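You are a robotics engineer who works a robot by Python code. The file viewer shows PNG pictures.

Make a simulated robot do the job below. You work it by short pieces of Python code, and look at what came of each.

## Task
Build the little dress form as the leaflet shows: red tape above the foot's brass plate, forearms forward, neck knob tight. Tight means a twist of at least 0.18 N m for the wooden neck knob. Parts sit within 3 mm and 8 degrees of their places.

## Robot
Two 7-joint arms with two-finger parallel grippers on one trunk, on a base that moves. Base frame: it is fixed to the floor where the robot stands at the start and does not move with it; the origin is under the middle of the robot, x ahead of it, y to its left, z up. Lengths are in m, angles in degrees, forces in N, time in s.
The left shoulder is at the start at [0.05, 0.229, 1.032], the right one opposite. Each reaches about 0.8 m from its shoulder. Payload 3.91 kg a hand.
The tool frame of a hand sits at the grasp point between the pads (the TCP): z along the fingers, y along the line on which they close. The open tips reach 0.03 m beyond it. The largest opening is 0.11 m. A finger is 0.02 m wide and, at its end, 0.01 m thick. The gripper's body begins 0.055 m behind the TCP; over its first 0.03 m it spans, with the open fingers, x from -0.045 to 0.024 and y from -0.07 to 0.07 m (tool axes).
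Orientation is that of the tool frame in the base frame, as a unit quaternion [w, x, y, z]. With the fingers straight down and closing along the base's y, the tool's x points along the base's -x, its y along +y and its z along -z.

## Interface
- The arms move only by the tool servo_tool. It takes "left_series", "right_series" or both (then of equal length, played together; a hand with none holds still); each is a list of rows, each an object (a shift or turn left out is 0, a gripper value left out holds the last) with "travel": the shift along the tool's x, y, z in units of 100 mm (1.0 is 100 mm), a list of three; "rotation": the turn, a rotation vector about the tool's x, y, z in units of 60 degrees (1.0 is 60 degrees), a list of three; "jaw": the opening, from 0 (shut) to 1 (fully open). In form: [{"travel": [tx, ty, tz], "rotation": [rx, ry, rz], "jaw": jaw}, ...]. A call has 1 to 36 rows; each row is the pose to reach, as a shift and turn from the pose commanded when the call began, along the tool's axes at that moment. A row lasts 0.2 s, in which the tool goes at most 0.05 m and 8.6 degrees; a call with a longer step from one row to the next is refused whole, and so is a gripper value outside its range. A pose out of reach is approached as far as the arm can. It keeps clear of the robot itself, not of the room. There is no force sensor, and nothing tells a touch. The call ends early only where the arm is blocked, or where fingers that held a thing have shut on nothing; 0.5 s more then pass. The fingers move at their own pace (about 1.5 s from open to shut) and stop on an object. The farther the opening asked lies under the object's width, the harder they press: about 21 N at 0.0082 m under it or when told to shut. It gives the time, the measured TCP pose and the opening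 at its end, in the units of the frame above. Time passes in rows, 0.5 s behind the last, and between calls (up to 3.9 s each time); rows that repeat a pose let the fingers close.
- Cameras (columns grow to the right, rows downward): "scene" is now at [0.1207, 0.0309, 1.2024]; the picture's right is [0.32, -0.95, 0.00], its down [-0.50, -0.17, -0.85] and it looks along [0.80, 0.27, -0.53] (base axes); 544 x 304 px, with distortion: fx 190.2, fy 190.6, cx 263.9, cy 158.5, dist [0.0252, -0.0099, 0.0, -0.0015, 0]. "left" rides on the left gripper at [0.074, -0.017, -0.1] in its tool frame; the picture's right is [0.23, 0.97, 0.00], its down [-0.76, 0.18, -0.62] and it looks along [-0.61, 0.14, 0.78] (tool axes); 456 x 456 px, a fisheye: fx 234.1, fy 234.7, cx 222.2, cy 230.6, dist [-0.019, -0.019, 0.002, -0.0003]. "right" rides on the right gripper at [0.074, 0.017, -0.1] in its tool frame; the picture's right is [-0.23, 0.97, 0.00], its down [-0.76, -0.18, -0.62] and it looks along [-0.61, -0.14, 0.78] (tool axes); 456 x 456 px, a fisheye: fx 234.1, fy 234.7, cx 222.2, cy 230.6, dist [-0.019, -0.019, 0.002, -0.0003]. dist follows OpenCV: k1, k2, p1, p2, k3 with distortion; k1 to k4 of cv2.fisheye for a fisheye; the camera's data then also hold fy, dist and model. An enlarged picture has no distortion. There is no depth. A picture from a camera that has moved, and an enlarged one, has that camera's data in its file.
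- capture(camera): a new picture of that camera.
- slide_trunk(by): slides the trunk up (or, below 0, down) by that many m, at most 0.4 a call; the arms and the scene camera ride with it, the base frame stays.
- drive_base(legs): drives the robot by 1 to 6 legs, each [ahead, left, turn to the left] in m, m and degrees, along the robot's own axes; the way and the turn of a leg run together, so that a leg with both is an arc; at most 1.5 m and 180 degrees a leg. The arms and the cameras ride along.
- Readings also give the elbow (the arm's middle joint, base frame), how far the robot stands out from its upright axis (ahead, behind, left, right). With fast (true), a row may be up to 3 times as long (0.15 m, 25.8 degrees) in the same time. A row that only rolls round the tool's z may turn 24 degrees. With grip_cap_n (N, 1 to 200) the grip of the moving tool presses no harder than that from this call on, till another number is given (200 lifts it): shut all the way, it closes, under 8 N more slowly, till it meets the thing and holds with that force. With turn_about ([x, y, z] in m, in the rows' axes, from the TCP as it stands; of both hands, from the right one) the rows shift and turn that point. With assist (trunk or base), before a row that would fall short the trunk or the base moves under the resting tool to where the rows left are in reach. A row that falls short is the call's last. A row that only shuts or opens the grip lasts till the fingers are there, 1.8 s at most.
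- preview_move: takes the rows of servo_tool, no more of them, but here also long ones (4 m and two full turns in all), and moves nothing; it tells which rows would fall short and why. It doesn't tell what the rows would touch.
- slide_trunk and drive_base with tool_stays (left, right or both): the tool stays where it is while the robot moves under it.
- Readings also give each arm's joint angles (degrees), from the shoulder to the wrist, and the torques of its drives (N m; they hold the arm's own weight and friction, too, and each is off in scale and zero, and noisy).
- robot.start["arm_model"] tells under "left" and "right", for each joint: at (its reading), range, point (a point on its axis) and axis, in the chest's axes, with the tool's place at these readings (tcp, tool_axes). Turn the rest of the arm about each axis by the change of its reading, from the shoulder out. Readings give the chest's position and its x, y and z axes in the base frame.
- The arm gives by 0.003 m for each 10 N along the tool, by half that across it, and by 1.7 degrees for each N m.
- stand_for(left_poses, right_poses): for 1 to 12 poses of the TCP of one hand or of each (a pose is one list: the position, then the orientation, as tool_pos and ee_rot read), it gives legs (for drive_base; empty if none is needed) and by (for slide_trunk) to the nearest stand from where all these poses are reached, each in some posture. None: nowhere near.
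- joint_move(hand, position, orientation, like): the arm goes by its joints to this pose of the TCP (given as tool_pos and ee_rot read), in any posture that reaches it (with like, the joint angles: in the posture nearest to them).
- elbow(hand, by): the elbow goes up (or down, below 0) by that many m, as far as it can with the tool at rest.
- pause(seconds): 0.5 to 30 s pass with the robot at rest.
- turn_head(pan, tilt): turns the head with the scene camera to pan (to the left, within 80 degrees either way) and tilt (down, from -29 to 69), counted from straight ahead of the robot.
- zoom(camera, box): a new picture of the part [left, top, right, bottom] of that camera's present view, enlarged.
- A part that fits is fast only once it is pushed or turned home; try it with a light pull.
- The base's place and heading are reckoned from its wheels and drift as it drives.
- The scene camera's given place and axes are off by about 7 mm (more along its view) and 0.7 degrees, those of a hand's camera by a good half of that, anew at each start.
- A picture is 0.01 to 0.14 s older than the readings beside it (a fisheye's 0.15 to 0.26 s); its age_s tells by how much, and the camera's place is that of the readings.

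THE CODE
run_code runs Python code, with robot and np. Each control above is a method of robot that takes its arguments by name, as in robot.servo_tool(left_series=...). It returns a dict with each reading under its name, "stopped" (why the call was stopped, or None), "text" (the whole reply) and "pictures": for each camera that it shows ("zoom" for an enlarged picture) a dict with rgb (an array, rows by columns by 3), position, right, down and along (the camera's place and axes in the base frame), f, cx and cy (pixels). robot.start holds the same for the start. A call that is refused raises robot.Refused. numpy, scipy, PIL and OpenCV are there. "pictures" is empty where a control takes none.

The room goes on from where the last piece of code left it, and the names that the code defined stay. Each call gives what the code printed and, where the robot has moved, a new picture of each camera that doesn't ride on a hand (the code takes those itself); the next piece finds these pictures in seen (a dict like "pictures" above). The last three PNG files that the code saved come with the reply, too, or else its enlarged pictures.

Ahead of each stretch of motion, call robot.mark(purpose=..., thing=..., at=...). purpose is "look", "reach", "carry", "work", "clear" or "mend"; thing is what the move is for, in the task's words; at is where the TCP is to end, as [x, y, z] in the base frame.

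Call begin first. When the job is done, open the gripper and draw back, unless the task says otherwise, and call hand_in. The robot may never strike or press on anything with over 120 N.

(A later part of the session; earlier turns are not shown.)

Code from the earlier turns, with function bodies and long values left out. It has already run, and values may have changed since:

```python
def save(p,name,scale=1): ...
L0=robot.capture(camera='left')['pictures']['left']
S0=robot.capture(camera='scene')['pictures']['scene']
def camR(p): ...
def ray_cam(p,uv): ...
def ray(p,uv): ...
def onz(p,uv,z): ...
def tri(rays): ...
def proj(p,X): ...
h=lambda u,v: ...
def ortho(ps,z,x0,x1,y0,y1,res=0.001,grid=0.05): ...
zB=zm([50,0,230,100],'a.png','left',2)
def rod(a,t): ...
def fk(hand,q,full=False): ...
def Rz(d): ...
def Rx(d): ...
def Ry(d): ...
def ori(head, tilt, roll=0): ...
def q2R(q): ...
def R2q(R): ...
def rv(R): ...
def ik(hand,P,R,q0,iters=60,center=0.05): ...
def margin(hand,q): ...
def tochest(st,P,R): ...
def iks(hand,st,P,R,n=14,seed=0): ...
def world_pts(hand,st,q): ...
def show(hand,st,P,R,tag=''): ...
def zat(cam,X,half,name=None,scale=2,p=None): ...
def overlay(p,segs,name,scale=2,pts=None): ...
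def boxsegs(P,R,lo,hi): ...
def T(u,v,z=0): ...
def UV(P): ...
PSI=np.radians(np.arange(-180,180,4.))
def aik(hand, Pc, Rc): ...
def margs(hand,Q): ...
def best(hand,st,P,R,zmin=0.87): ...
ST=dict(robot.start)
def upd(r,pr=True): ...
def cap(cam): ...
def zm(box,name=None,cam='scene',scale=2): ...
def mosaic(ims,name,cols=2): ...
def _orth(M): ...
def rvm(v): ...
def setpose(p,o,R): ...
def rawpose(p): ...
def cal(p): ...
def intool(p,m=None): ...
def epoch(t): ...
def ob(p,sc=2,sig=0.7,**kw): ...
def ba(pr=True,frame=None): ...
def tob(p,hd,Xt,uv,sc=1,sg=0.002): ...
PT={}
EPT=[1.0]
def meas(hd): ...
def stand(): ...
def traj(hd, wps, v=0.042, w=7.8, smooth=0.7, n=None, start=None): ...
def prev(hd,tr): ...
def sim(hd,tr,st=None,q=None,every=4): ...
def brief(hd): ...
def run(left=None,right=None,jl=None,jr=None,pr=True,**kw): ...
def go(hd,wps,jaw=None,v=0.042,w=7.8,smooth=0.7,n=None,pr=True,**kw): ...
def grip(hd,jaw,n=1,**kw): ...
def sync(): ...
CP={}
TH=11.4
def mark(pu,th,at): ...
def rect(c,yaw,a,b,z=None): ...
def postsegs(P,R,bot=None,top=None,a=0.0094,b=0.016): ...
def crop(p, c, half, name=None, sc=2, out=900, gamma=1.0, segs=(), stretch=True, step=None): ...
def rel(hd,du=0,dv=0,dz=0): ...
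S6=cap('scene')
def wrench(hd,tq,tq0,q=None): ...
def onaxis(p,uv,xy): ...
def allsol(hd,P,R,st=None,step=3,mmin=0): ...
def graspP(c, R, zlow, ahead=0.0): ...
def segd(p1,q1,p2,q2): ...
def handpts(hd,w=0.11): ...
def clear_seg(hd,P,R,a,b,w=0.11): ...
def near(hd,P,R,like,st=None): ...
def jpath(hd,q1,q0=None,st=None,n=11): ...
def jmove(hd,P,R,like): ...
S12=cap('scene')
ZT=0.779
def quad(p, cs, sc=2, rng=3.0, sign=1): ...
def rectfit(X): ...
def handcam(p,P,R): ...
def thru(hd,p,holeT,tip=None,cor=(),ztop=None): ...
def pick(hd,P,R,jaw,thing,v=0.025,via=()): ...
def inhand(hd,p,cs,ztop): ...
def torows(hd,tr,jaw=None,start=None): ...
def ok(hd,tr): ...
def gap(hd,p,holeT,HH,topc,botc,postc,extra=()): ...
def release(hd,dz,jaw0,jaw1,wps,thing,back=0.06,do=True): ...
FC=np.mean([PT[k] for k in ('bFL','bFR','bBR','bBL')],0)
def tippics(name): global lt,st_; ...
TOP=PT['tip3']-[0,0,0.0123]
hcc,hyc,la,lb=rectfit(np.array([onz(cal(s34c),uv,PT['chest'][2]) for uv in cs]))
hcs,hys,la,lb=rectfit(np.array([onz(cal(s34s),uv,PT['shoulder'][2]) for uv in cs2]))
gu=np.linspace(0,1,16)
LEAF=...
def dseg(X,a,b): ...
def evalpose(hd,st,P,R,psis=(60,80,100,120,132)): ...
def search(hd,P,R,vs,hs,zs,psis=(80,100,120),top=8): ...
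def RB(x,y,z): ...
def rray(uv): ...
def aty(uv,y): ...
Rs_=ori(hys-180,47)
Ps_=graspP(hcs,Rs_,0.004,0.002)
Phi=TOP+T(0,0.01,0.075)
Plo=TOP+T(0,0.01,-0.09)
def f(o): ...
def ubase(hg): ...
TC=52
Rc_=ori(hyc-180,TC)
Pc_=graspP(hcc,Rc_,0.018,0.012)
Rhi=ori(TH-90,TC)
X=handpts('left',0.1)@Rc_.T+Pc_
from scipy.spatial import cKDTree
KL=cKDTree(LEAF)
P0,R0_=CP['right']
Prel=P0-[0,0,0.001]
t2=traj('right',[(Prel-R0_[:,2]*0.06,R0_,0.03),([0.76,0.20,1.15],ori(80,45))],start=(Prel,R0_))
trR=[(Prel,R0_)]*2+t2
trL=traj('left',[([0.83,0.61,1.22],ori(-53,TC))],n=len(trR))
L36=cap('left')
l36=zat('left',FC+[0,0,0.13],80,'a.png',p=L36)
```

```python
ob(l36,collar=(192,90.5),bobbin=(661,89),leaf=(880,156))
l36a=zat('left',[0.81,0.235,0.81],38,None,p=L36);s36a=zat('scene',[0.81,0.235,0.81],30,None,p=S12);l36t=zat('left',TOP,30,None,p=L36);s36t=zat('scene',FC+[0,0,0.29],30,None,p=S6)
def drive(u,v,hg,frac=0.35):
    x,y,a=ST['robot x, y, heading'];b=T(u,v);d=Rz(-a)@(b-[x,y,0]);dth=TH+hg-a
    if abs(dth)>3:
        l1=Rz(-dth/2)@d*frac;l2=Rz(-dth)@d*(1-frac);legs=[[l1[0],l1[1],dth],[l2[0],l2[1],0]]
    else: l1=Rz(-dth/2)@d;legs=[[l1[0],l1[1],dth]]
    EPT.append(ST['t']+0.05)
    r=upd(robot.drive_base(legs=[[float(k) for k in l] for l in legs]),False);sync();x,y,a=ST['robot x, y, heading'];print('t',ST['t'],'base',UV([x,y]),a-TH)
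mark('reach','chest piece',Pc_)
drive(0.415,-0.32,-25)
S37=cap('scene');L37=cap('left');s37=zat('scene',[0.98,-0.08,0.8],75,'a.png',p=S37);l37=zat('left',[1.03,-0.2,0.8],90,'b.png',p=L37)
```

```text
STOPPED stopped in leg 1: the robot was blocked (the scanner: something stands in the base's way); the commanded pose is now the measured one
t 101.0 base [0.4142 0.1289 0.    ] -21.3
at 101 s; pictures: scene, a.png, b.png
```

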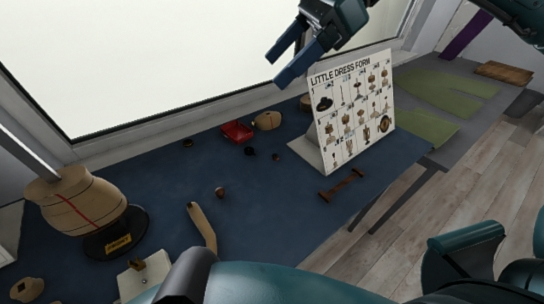

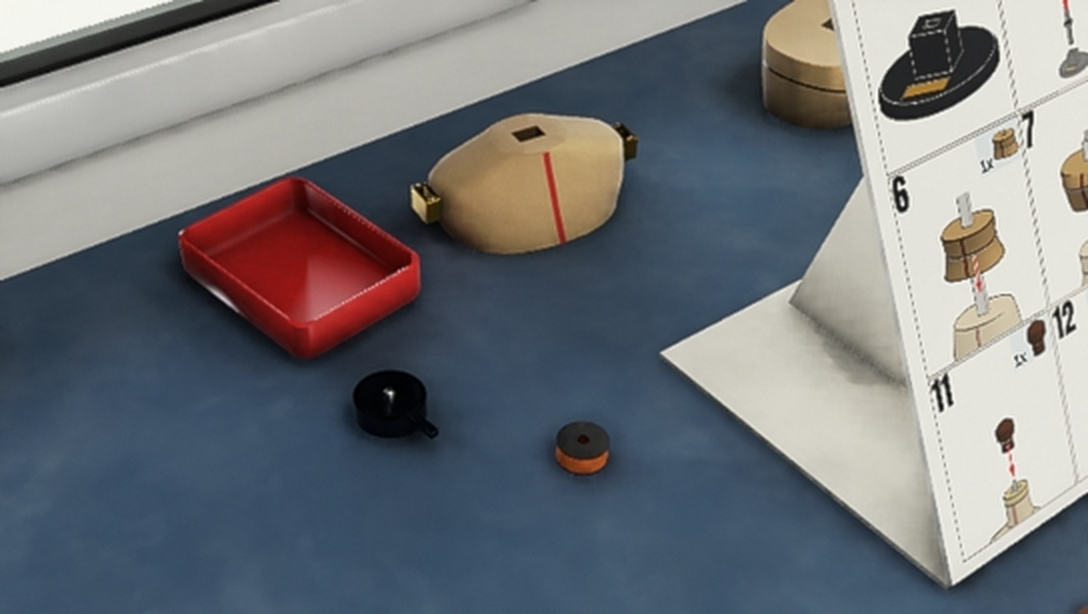

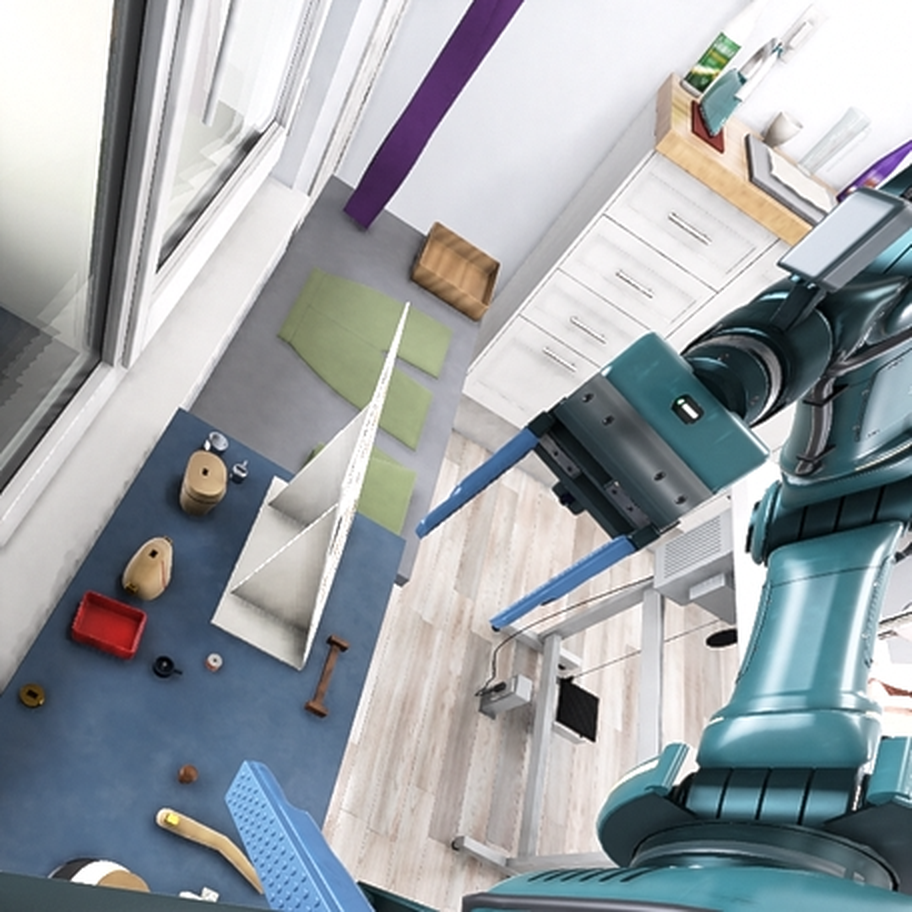

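```python
print(ST['text'])
ob(s37,shoulder=(528,133),bobbin=(583,439),leafB=(660,354),leaf=(948,590));ob(l37,sig=1,collar=(32,695),bobbin=(213,661),shoulder=(153,554),chest=(205,472),leafB=(210,622));ba()
print(UV(PT['leaf']),UV(PT['chest']))
for hg,u,z in ((-21.3,0.40,1.108),(-21.3,0.40,1.04),(-25,0.39,1.04),(-35,0.36,1.04),(-10,0.43,1.04)):
    print(hg,u,z)
    for v in np.arange(-0.44,-0.24,0.04):
        b=T(u,v);s_=(b[0],b[1],TH+hg,z)
        print(round(v,2),' | '.join(f(evalpose('left',s_,P,R,(68,88,108))) for P,R in ((Pc_,Rc_),)))
```

```text
t: 101.0
left_tool_pos: [0.8947, 0.3976, 1.2204]
left_ee_rot: [0.225, 0.772, -0.459, 0.377]
left_grip_width: 0.1099
left_joint angles: [107.0, 67.8, -67.8, 97.0, 116.9, -75.9, 166.2]
left_joint torques: [11.08, -2.16, 7.33, -0.32, 0.11, 0.92, 0.04]
left_elbow: [0.641, 0.6822, 1.1546]
right_tool_pos: [0.7673, 0.0025, 1.1509]
right_ee_rot: [-0.226, 0.747, 0.543, 0.309]
right_grip_width: 0.0896
right_joint angles: [114.0, 59.3, -86.1, 107.9, -48.3, 69.4, -29.5]
right_joint torques: [9.57, -1.06, 5.48, -1.73, 0.43, -0.62, 0.05]
right_elbow: [0.5054, -0.3029, 1.1806]
trunk travel left (down, up): [-0.328, 0.175]
robot x, y, heading: [0.3806, 0.2082, -9.9]
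stands out: [0.545, 0.295, 0.574, 0.549]
chest position: [0.3806, 0.2106, 1.1079]
chest axes: [[0.9858, -0.1677, 0.0], [0.1677, 0.9858, 0.0], [0.0, 0.0, 1.0]]
head pan, tilt: [-15.0, 45.9]
stopped in leg 1: the robot was blocked (the scanner: something stands in the base's way); the commanded pose is now the measured one
scene [1.0441 1.556  0.6383] [-0.0574  0.3813 -0.6689]
left [-0.7711 -0.7831  0.4032] [-0.4029  0.0296  0.5537]
right [-4.6057 -3.1266  1.5716] [-0.0155  0.0048  0.0626]
epochs [[-0.0045 -0.0001  0.0039]
 [-0.0006  0.0024  0.0021]
 [-0.     -0.     -0.    ]] finger [-0.0001 -0.0014] rms 0.8269838825029479
bad [('right', 'right', 10.4, np.float64(3.3))]
[ 0.7015 -0.3205  0.7789] [ 1.0265 -0.5667  0.8285]
-21.3 0.4 1.108
-0.44 [56. 59. 36.] 0.016
-0.4 [50. 53. 36.] 0.020
-0.36 [44. 45. 36.] 0.022
-0.32 [36. 37. 36.] 0.021
-0.28 [27. 28. 26.] 0.013
-21.3 0.4 1.04
-0.44 [59. 60. 35.] 0.028
-0.4 [53. 56. 35.] 0.033
-0.36 [46. 49. 36.] 0.035
-0.32 [39. 41. 37.] 0.035
-0.28 [31. 32. 31.] 0.032
-25 0.39 1.04
-0.44 [64. 61. 34.] 0.028
-0.4 [58. 60. 35.] 0.033
-0.36 [52. 54. 36.] 0.036
-0.32 [45. 47. 36.] 0.037
-0.28 [37. 38. 37.] 0.034
-35 0.36 1.04
-0.44 [63. 63. 33.] 0.023
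-0.4 [67. 65. 34.] 0.030
-0.36 [64. 63. 35.] 0.034
-0.32 [58. 58. 36.] 0.037
-0.28 [50. 50. 37.] 0.036
-10 0.43 1.04
-0.44 [44. 46. 36.] 0.025
-0.4 [38. 40. 36.] 0.029
-0.36 [31. 32. 30.] 0.029
-0.32 [23. 24. 22.] 0.027
-0.28 [12. 13. 12.] 0.017
at 101 s; pictures: none, as the robot has not moved
```

```python
drive(0.393,-0.335,-21.3)
S38=cap('scene');L38=cap('left');s38=zat('scene',[0.98,-0.05,0.8],85,'a.png',p=S38);l38=zat('left',[1.08,-0.22,0.8],80,'b.png',p=L38)
```

```text
t 105.3 base [ 0.3909 -0.3414  0.    ] -21.0
at 105 s; pictures: scene, a.png, b.png
```

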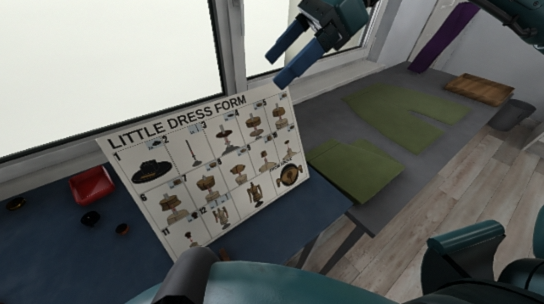

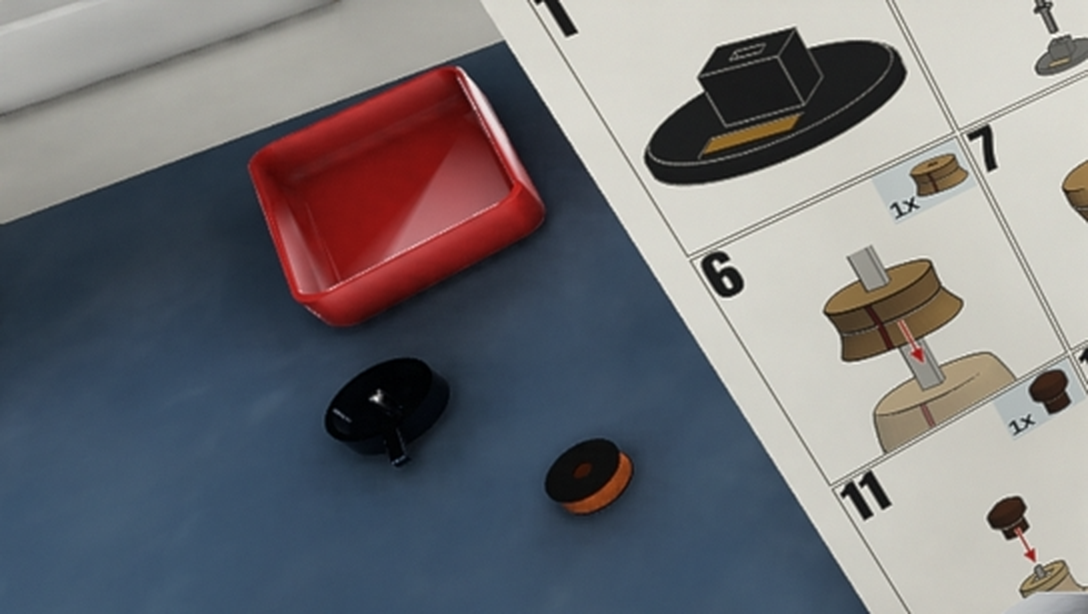

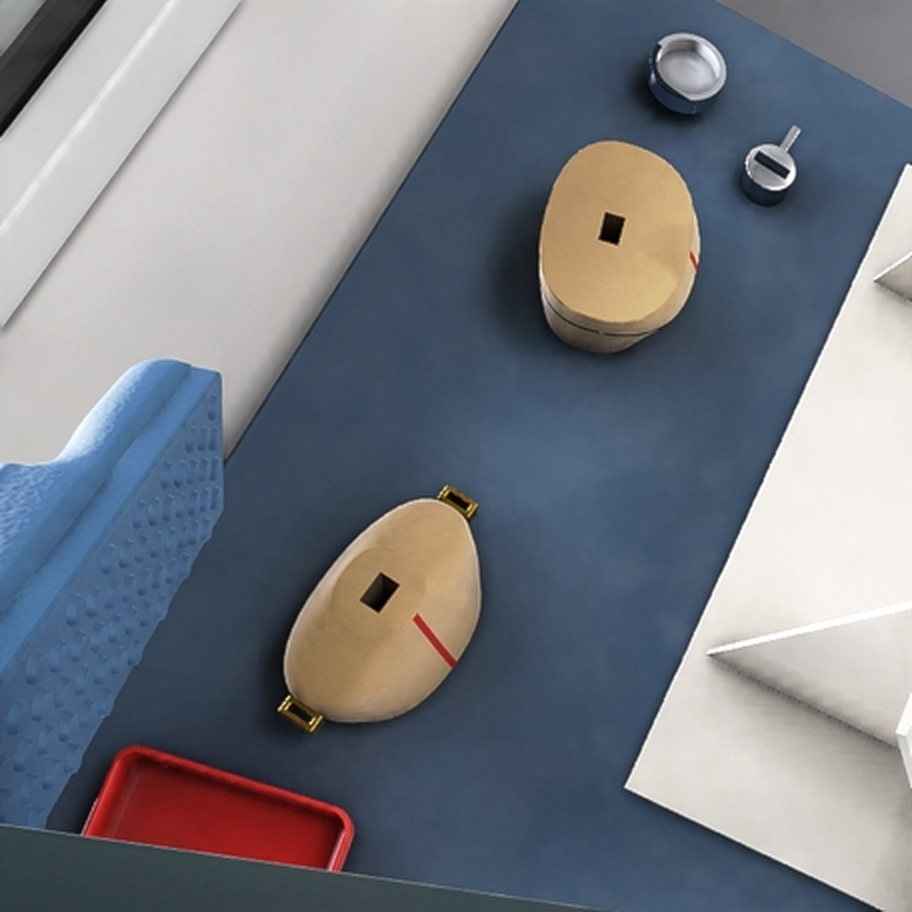

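```python
ob(s38,bobbin=(583,471));ob(l38,chest=(611.5,228),shoulder=(379.5,593),leafB=(624,788))
l38s=zat('left',PT['shoulder'],40,'a.png',p=L38)
zm([205,165,275,220],'b.png');zm([255,150,325,195],'c.png')
l38c=zat('left',PT['chest'],30,None,p=L38);s38c=zat('scene',PT['collar'],25,None,p=S38)
ba();print(UV(PT['chest']),UV(PT['leafB']),UV(PT['leaf']))
```

```text
scene [0.6503 1.7698 0.1549] [-0.0401  0.4071 -0.6544]
left [-0.6945 -0.6693  0.1433] [-0.4275  0.002   0.552 ]
right [-4.6151 -2.9695  1.44  ] [-0.0001  0.0012  0.0744]
epochs [[-0.0049  0.0029  0.0076]
 [-0.0015  0.0055  0.0054]
 [-0.001   0.0033  0.0037]
 [ 0.     -0.     -0.    ]] finger [-0.0001 -0.0016] rms 0.8286955702823562
bad [('right', 'right', 10.4, np.float64(3.4))]
[ 1.0251 -0.5748  0.8275] [ 0.8913 -0.3229  0.7804] [ 0.6998 -0.3253  0.7784]
at 105 s; pictures: a.png, b.png, c.png
```

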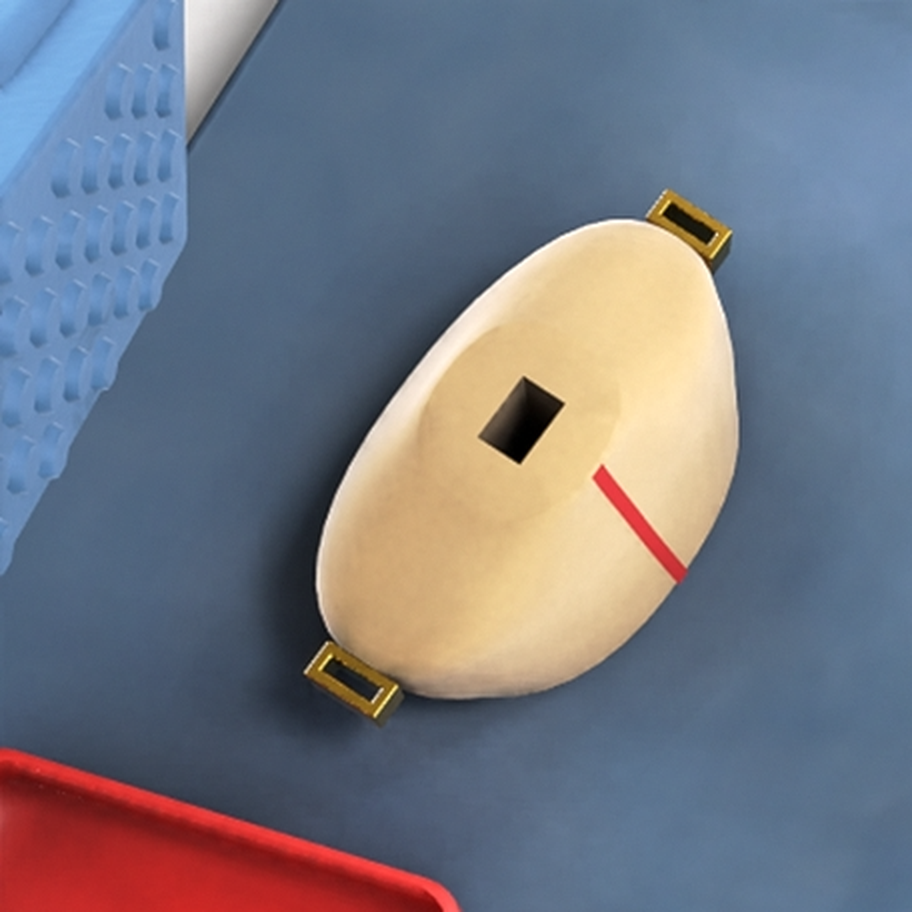

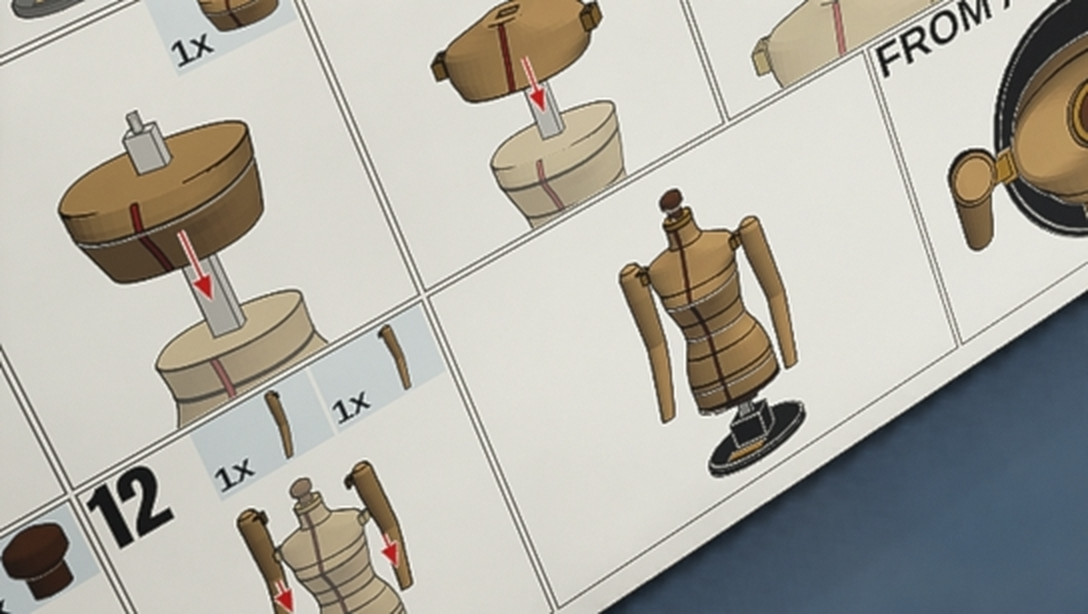

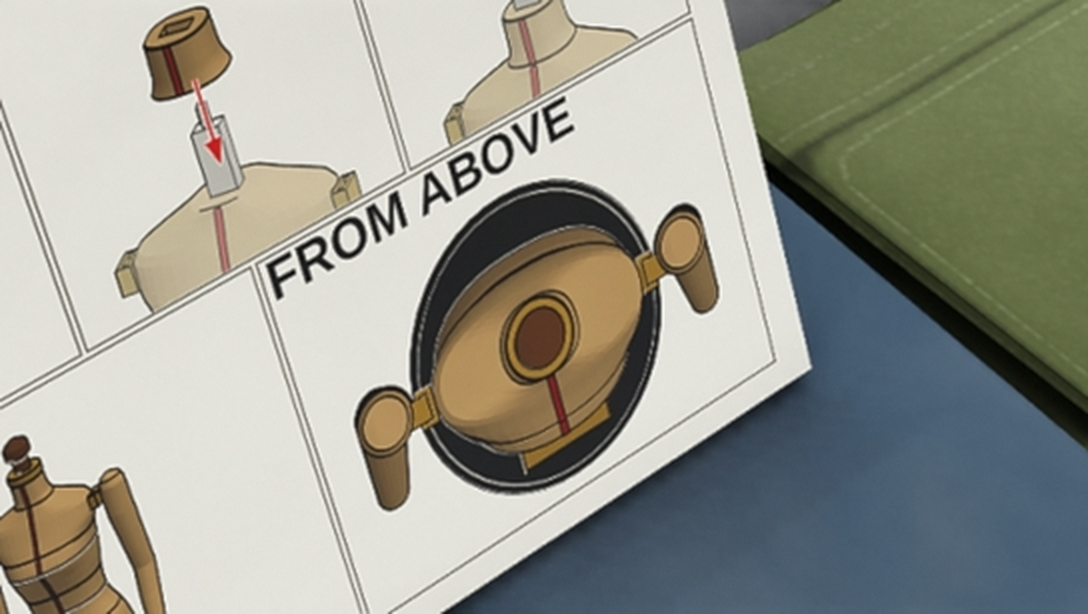

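```python
def holeat(p,X0,yaw,c=None):
    c=c or cal(p);cs=quad(p,proj(c,rect(X0,yaw,0.0168,0.0108)[:4]),sc=1,rng=4.)
    return rectfit(np.array([onz(c,uv,X0[2]) for uv in cs])),cs
(hcc,hyc,la,lb),cs=holeat(l38c,PT['chest'],hyc);print(hcc,hyc,la,lb)
(hcs,hys,la,lb),cs=holeat(l38s,PT['shoulder'],hys);print(hcs,hys,la,lb)
def mkleaf():
    global LEAF,KL
    o=UV(PT['leaf']);gv=o[1]-np.linspace(0,0.37,20)
    LEAF=np.array([T(o[0]+0.002+s*0.157,v,0.779+s*0.263) for s in np.linspace(0,1,30) for v in gv]+[T(o[0]+0.185-s*0.07,v,0.779+s*0.2) for s in gu for v in gv[3:-3]]);KL=cKDTree(LEAF)
mkleaf();cc=hcc+Rz(hyc+90)@[0.005,0,0]
for th in (47,49):
  for z in (1.108,1.05,1.0):
    Rc_=ori(hyc-180,th);Pc_=graspP(cc,Rc_,0.006,0.010);s_=stand()[:3]+(z,)
    print(th,z,evalpose('left',s_,Pc_,Rc_,(48,68,88,108)).T.round(3),evalpose('left',s_,Pc_+[0,0,0.12],Rc_,(48,68,88,108))[:,1].round(3))
def psi_now(hd):
    Q,E,W=aik(hd,*fk(hd,ST[hd+'_joint angles']));e=fk(hd,ST[hd+'_joint angles'],True)[2][3];return np.degrees(PSI[np.linalg.norm(E-e,axis=1).argmin()])
print(psi_now('left'),UV(CP['left'][0]))
```

```text
[ 1.1182 -0.361   0.8275] 114.38150048722844 0.016829835516837893 0.010752105330023116
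[ 1.0856 -0.1352  0.8259] 94.25879782584185 0.016880757282649567 0.010862004461180384
47 1.108 [[31.39  35.262 36.507 34.941]
 [ 0.009  0.014  0.011  0.001]] [-0.008  0.001  0.014  0.027]
47 1.05 [[33.517 38.09  39.687 36.507]
 [ 0.029  0.033  0.028  0.016]] [0.002 0.004 0.009 0.017]
47 1.0 [[34.345 39.332 41.192 37.335]
 [ 0.037  0.045  0.039  0.025]] [0.009 0.008 0.005 0.007]
49 1.108 [[32.192 36.16  37.438 35.619]
 [ 0.013  0.019  0.016  0.006]] [-0.004  0.003  0.014  0.026]
49 1.05 [[34.367 39.05  40.684 36.348]
 [ 0.033  0.037  0.033  0.02 ]] [0.007 0.007 0.011 0.017]
49 1.0 [[35.25  40.359 42.259 37.127]
 [ 0.038  0.049  0.043  0.029]] [0.014 0.012 0.009 0.009]
68.0 [ 0.9346 -0.2609  1.2215]
at 105 s; pictures: none, as the robot has not moved
```

```python
TC=48;Rc_=ori(hyc-180,TC);Pc_=graspP(cc,Rc_,0.006,0.011);dz=-0.09
s_=stand()[:3]+(stand()[3]+dz,)
P,R=CP['right'];print('right hand to leaflet',KL.query(handpts('right',0.09)@R.T+P+[0,0,dz])[0].min())
def chk(hd,tr,st=None,q=None,w=0.11,every=1):
    st=st or stand();q=np.array(ST[hd+'_joint angles'] if q is None else q,float);H=handpts(hd,w)
    for i,(P,R) in enumerate(tr):
        q,e=ik(hd,*tochest(st,P,R),q,iters=14,center=0.03);W=world_pts(hd,st,q);X=H@R.T+P
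        if i%every==0 or i==len(tr)-1: print(i,UV(P),np.round(q),'e',round(e,3),'elb',UV(W[3]).round(2),'arm',round(min(dseg(LEAF,W[3],W[5])-0.045,dseg(LEAF,W[1],W[3])-0.06),3),'hand',round(KL.query(X)[0].min(),3),'umax',round((X@Rz(TH))[:,0].max(),3))
    return q
P0,R0_=CP['left']
wps=[(T(1.0,-0.38,0.92),Rc_),(Pc_+T(0,0.01,0.06),Rc_,0.03)]
tr=traj('left',wps,start=(P0+[0,0,dz],R0_));chk('left',tr+[(Pc_,Rc_)],s_)
```

```text
right hand to leaflet 0.0576644844218645
0 [ 0.9384 -0.2678  1.1192] [106.  67. -69.  97. 116. -75. 165.] e 0.0 elb [0.74 0.07 1.06] arm 0.237 hand 0.059 umax 1.011
1 [ 0.9484 -0.286   1.0869] [103.  67. -71.  99. 115. -70. 164.] e 0.0 elb [0.75 0.06 1.06] arm 0.204 hand 0.035 umax 1.021
2 [ 0.9591 -0.3055  1.0523] [ 99.  65. -73.  99. 113. -65. 163.] e 0.0 elb [0.76 0.05 1.05] arm 0.171 hand 0.035 umax 1.032
3 [ 0.9698 -0.325   1.0177] [ 96.  63. -76.  98. 111. -61. 161.] e 0.0 elb [0.77 0.04 1.04] arm 0.142 hand 0.04 umax 1.042
4 [ 0.9805 -0.3445  0.9831] [ 93.  60. -78.  96. 109. -58. 160.] e 0.0 elb [0.78 0.03 1.03] arm 0.117 hand 0.043 umax 1.053
5 [ 0.9912 -0.364   0.9485] [ 90.  56. -80.  94. 107. -54. 158.] e 0.0 elb [0.79 0.02 1.02] arm 0.099 hand 0.051 umax 1.063
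6 [ 0.9997 -0.3859  0.9215] [ 87.  52. -81.  90. 106. -52. 157.] e 0.0 elb [ 0.8  -0.    1.01] arm 0.089 hand 0.069 umax 1.072
7 [ 1.0035 -0.4131  0.9112] [ 87.  48. -82.  87. 104. -50. 158.] e 0.0 elb [ 0.81 -0.03  1.01] arm 0.077 hand 0.079 umax 1.075
8 [ 1.0064 -0.4413  0.9036] [ 87.  43. -83.  84. 102. -49. 160.] e 0.0 elb [ 0.82 -0.05  1.01] arm 0.066 hand 0.076 umax 1.078
9 [ 1.0093 -0.4694  0.8961] [ 86.  38. -84.  80. 101. -47. 161.] e 0.0 elb [ 0.82 -0.07  1.01] arm 0.056 hand 0.073 umax 1.081
10 [ 1.0122 -0.4976  0.8886] [ 86.  33. -84.  76. 100. -47. 161.] e 0.0 elb [ 0.83 -0.1   1.  ] arm 0.048 hand 0.074 umax 1.084
11 [ 1.0152 -0.5257  0.8811] [ 86.  28. -84.  71.  99. -46. 161.] e 0.0 elb [ 0.83 -0.13  1.  ] arm 0.039 hand 0.077 umax 1.087
12 [ 1.0179 -0.5519  0.8741] [ 85.  23. -84.  65.  99. -45. 160.] e 0.0 elb [ 0.83 -0.16  1.  ] arm 0.031 hand 0.082 umax 1.09
13 [ 1.019  -0.5619  0.8715] [ 85.  21. -84.  63.  99. -45. 159.] e 0.0 elb [ 0.83 -0.17  0.99] arm 0.028 hand 0.083 umax 1.091
14 [ 1.019  -0.5719  0.8115] [ 79.  18. -84.  58.  98. -41. 155.] e 0.0 elb [ 0.83 -0.18  0.96] arm 0.039 hand 0.068 umax 1.091
at 105 s; pictures: none, as the robot has not moved
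```

```python
mark('reach','chest piece',Pc_)
r=upd(robot.slide_trunk(by=dz),False);sync();assert not r['stopped']
wps=[(T(0.995,-0.30,1.04),Rc_),(T(1.01,-0.39,0.92),Rc_),(Pc_+T(0,0.01,0.055),Rc_,0.03)]
tr=traj('left',wps);ok('left',tr+[(Pc_,Rc_)])
run(left=tr)
print(psi_now('left'));L39=cap('left');l39=zat('left',PT['chest'],115,'a.png',p=L39)
c=handcam(l39,*meas('left'));(hcc2,hyc2,la,lb),cs=holeat(l39,PT['chest'],hyc,c);print(hcc2,hyc2,la,lb)
def orthoR(c,X0,yaw,half,res=0.0002,grid=0.01):
    q=setpose(c,Rz(-yaw)@(c['position']-[X0[0],X0[1],0]),Rz(-yaw)@camR(c));return ortho([q],X0[2],-half,half,-half,half,res,grid)
orthoR(c,hcc2,hyc2-90,0.07).save('b.png')
```

```text
left 15 rows: every row is in reach
t 110.2 left P [ 1.1081 -0.3512  0.8645] err mm [-1.8 -1.8 -2. ] rot [-0.1  -0.12 -0.13] w 0.1099
   q [83.3, 20.5, -82.7, 62.4, 97.4, -45.4, 159.1] elb [0.8441, -0.0008, 0.9838] chest [0.4522, -0.2581, 1.0187]
   tq [19.32, -0.01, 7.83, 1.16, 0.03, 0.94, 0.04]
84.0
[ 1.1189 -0.3632  0.8275] 116.01686766844134 0.015822303101270793 0.010960274856807452
at 110 s; pictures: scene, a.png, b.png
```

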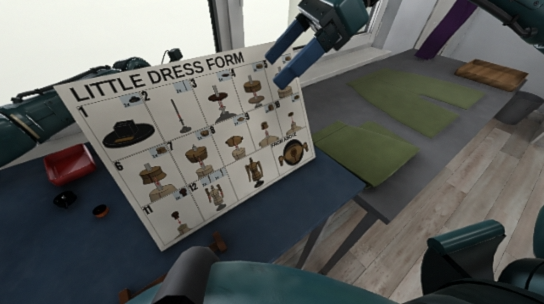

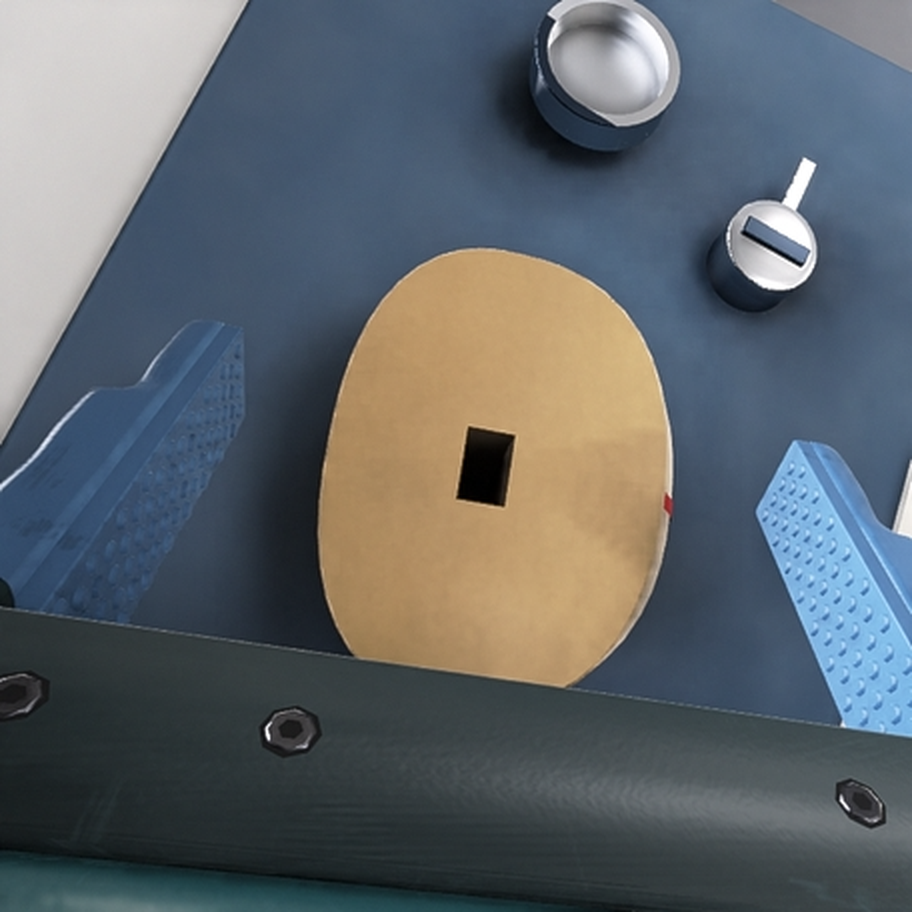

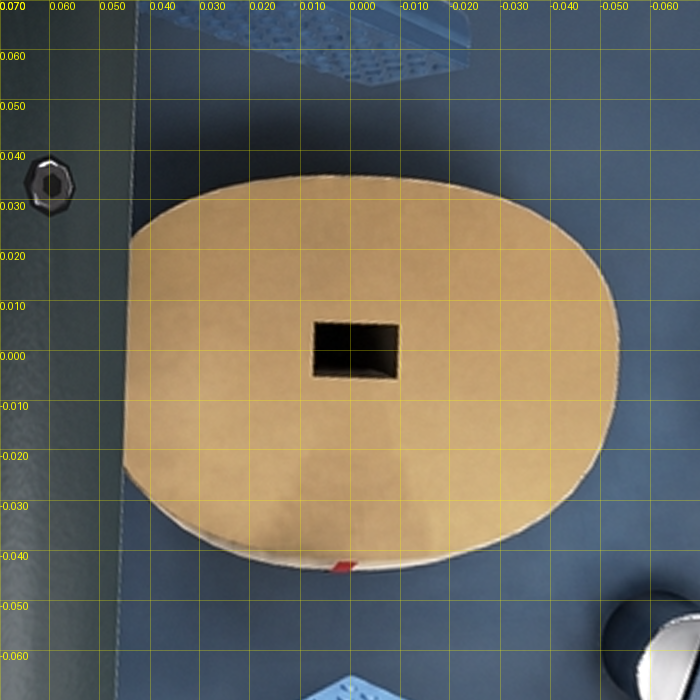

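```python
cs=quad(l39,[(469,426),(516,434),(504,506),(456,499)]);hcc2,hyc2,la,lb=rectfit(np.array([onz(c,uv,PT['chest'][2]) for uv in cs]));print(hcc2,hyc2,la,lb)
cc=hcc2+Rz(hyc2+90)@[0.0058,0,0];Rc_=ori((hyc+hyc2)/2-180,TC);Pc_=graspP(cc,Rc_,0.006,0.011)
pick('left',Pc_,Rc_,0.063,'chest piece')
L40=cap('left');l40=zat('left',PT['chest'],38,'a.png',p=L40);l40w=zat('left',PT['chest'],130,'b.png',p=L40)
```

```text
[ 1.1194 -0.3642  0.8275] 114.3182406362659 0.01689759996174477 0.010875518817970213
t 112.1 left P [ 1.1123 -0.363   0.8126] err mm [-1.1 -1.3 -0. ] rot [-0.09 -0.19 -0.24] w 0.0829
   q [78.7, 17.1, -83.9, 57.3, 97.9, -41.0, 154.6] elb [0.8456, -0.0158, 0.9601] chest [0.4523, -0.2581, 1.0186]
   tq [20.22, -0.83, 7.56, 1.13, 0.17, 0.69, 0.04]
at 112 s; pictures: scene, a.png, b.png
```

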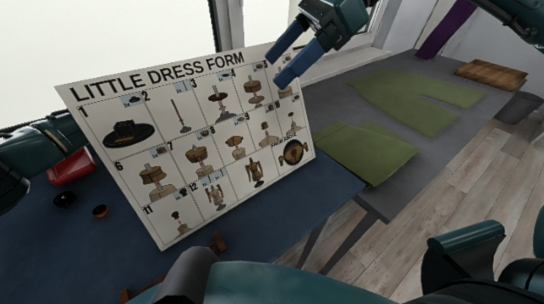

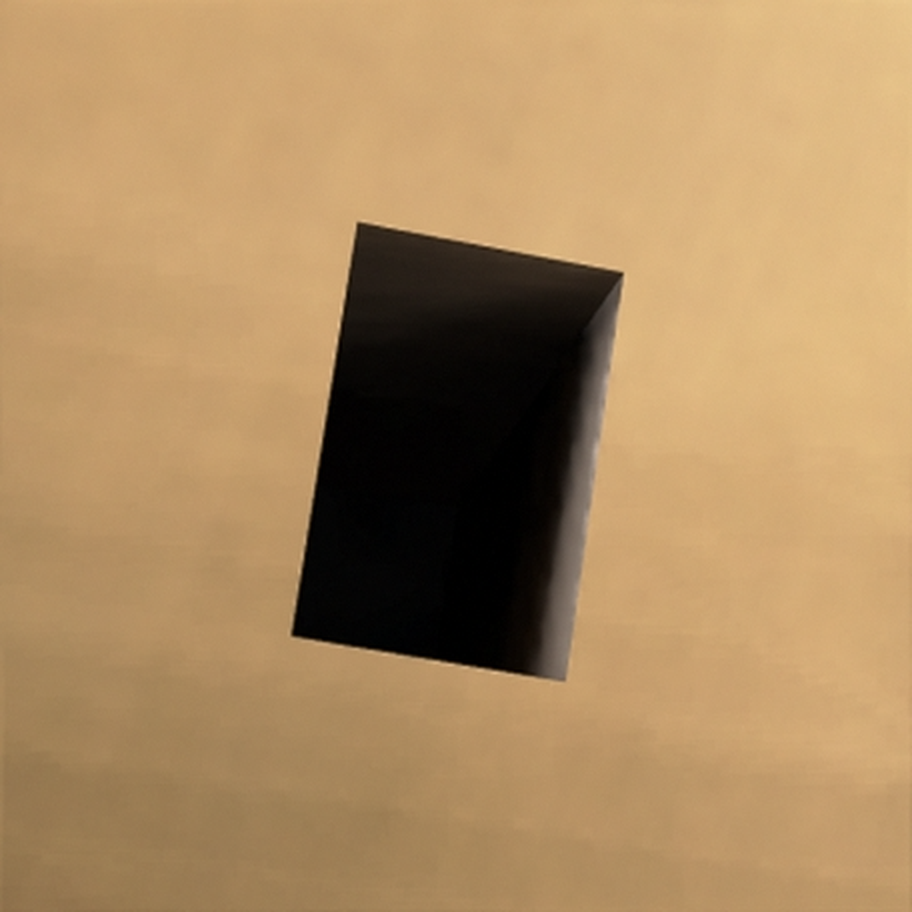

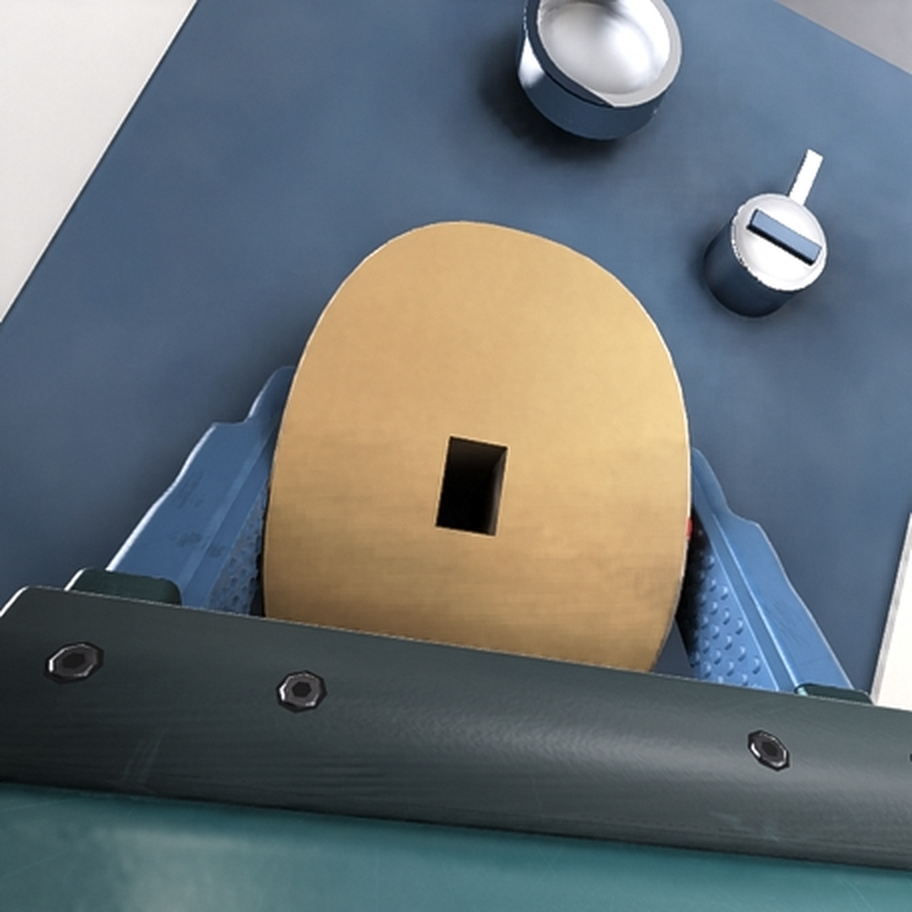

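```python
holeT,hy,XT=inhand('left',l40,[(357,221),(624,272),(566,682),(291,636)],PT['chest'][2]);HH=PT['chest'][2]-ZT
P0,R0_=CP['left'];Rpart=R0_.T@Rz(hy-90)   # part axes (x back, y left) in the tool frame
wps=[(P0+[0,0,0.04],None,0.02),(T(1.01,-0.44,0.92),None),(T(1.0,-0.26,1.0),None),(T(0.92,-0.10,1.125),ori(-74,TC))]
tr=traj('left',wps);ok('left',tr);q=chk('left',tr,w=0.083,every=2)
print(min(KL.query(P+R@holeT)[0] for P,R in tr))
Rs_=ori(hys-180,47);Ps_=graspP(hcs,Rs_,0.004,0.002);Rhi=ori(TH-90,TC)
for hg,u,z in ((-21,0.395,1.108),(-21,0.395,1.06),(-8,0.435,1.108)):
    print(hg,u,z)
    for v in np.arange(-0.2,-0.03,0.03):
        b=T(u,v);s_=(b[0],b[1],TH+hg,z)
        print(round(v,2),' | '.join(f(evalpose('left',s_,P,R,(68,88,108))) for P,R in ((Ps_,Rs_),(Phi-[0,0,0.02],Rhi),(Plo,Rhi))))
mosaic([l36t,s36t],'a.png')
```

```text
hole [ 1.119  -0.3612  0.8275] 114.45082375576717 0.0172383899440738 0.011098900686625697
left 17 rows: every row is in reach
0 [ 1.02   -0.5746  0.8197] [ 79.  17. -83.  57.  98. -42. 155.] e 0.0 elb [ 0.82 -0.19  0.96] arm 0.036 hand 0.071 umax 1.083
2 [ 1.0191 -0.5626  0.8571] [ 83.  20. -83.  62.  97. -45. 158.] e 0.0 elb [ 0.83 -0.17  0.98] arm 0.032 hand 0.083 umax 1.082
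4 [ 1.0138 -0.491   0.8945] [ 85.  34. -81.  76.  99. -49. 161.] e 0.0 elb [ 0.83 -0.1   1.  ] arm 0.05 hand 0.076 umax 1.076
6 [ 1.0087 -0.4159  0.9307] [ 87.  46. -78.  85. 103. -54. 159.] e 0.0 elb [ 0.81 -0.03  1.01] arm 0.08 hand 0.074 umax 1.071
8 [ 1.0044 -0.3395  0.9647] [ 88.  57. -74.  90. 109. -60. 153.] e 0.0 elb [0.78 0.02 1.02] arm 0.13 hand 0.069 umax 1.067
10 [ 0.9983 -0.2642  0.9996] [ 91.  66. -71.  90. 116. -68. 147.] e 0.0 elb [0.75 0.06 1.03] arm 0.197 hand 0.097 umax 1.061
12 [ 0.9706 -0.2012  1.046 ] [ 95.  73. -67.  90. 122. -79. 143.] e 0.0 elb [0.72 0.09 1.04] arm 0.262 hand 0.108 umax 1.035
14 [ 0.9399 -0.1398  1.0939] [100.  78. -64.  86. 126. -92. 140.] e 0.0 elb [0.7  0.1  1.04] arm 0.27 hand 0.159 umax 1.007
16 [ 0.92  -0.1    1.125] [ 105.   79.  -62.   81.  128. -102.  138.] e 0.0 elb [0.7  0.11 1.05] arm 0.27 hand 0.205 umax 0.988
0.15269235622730104
-21 0.395 1.108
-0.2 [29. 29. 29.] 0.184 | [-8. -2.  1.] 0.394 | [ 2. 11. 16.] 0.394
-0.17 [20. 20. 20.] 0.181 | [-3.  3.  7.] 0.416 | [ 6. 15. 22.] 0.416
-0.14 x | [ 2.  8. 12.] 0.439 | [10. 20. 27.] 0.439
-0.11 x | [ 6. 13. 17.] 0.462 | [14. 24. 31.] 0.462
-0.08 x | [10. 17. 22.] 0.486 | [18. 28. 36.] 0.486
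-0.05 x | [14. 21. 26.] 0.510 | [21. 32. 37.] 0.510
-21 0.395 1.06
-0.2 [37. 37. 37.] 0.192 | [-13.  -9.  -6.] 0.377 | [-0.  7. 12.] 0.377
-0.17 [30. 30. 30.] 0.191 | [-7. -2.  1.] 0.400 | [ 4. 12. 18.] 0.400
-0.14 [20. 20. 20.] 0.188 | [-2.  3.  6.] 0.423 | [ 8. 16. 22.] 0.423
-0.11 x | [ 2.  8. 11.] 0.447 | [12. 21. 27.] 0.447
-0.08 x | [ 6. 13. 16.] 0.472 | [15. 25. 32.] 0.472
-0.05 x | [10. 17. 21.] 0.497 | [19. 29. 33.] 0.497
-8 0.435 1.108
-0.2 [15. 15. 15.] 0.174 | [-4.  2.  5.] 0.416 | [ 6. 14. 20.] 0.416
-0.17 x | [ 0.  7. 11.] 0.438 | [ 9. 19. 25.] 0.438
-0.14 x | [ 5. 12. 16.] 0.461 | [13. 23. 30.] 0.461
-0.11 x | [ 9. 16. 21.] 0.485 | [17. 27. 35.] 0.485
-0.08 x | [13. 20. 25.] 0.509 | [20. 22. 39.] 0.509
-0.05 x | [16. 24. 28.] 0.534 | [24. 28. 39.] 0.534
at 112 s; pictures: scene, a.png
```

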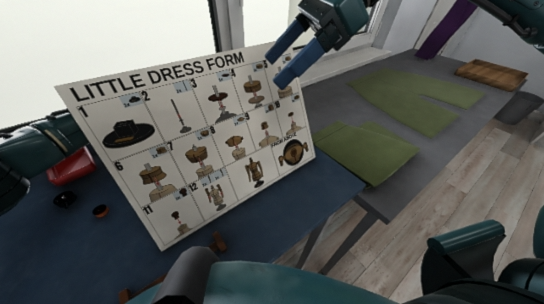

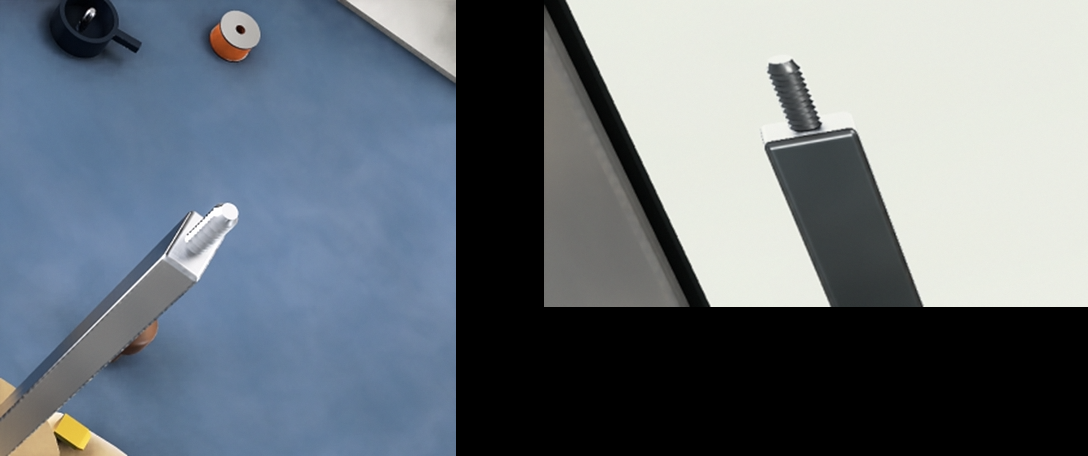

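```python
wps=[(P0+[0,0,0.04],None,0.02),(T(1.01,-0.44,0.92),None),(T(1.0,-0.26,1.0),None),(T(0.92,-0.13,1.10),ori(-74,TC))]
tr=traj('left',wps);ok('left',tr)
mark('carry','chest piece',TOP+[0,0,-0.1])
run(left=tr)
l41=zat('left',PT['chest'],38,'a.png',p=L40)
assert ST['left_grip_width']>0.075
r=upd(robot.slide_trunk(by=0.09),False);sync();assert not r['stopped']
drive(0.393,-0.125,-21)
r=upd(robot.turn_head(pan=40,tilt=36),False)
S42=cap('scene');L42=cap('left');s42f=zat('scene',FC+[0,0,0.04],60,'b.png',p=S42);s42t=zat('scene',TOP,25,None,p=S42);l42=zat('left',[1.0,-0.05,0.8],90,None,p=L42);s42c=zat('scene',[1.0,0.07,0.8],70,None,p=S42)
mosaic([s42t,l42,s42c],'c.png')
```

```text
left 17 rows: every row is in reach
t 116.1 left P [0.9293 0.0541 1.1004] err mm [ 1.8 -0.3  0.4] rot [ 0.12  0.18 -0.05] w 0.0828
   q [100.3, 79.4, -61.8, 87.6, 128.4, -95.1, 139.6] elb [0.6597, 0.2468, 1.0423] chest [0.4523, -0.258, 1.0188]
   tq [9.39, -2.14, 7.11, 0.14, 0.49, 0.93, 0.06]
t 120.1 base [ 0.3978 -0.1267  0.    ] -21.200000000000003
at 122 s; pictures: scene, a.png, b.png, c.png
```

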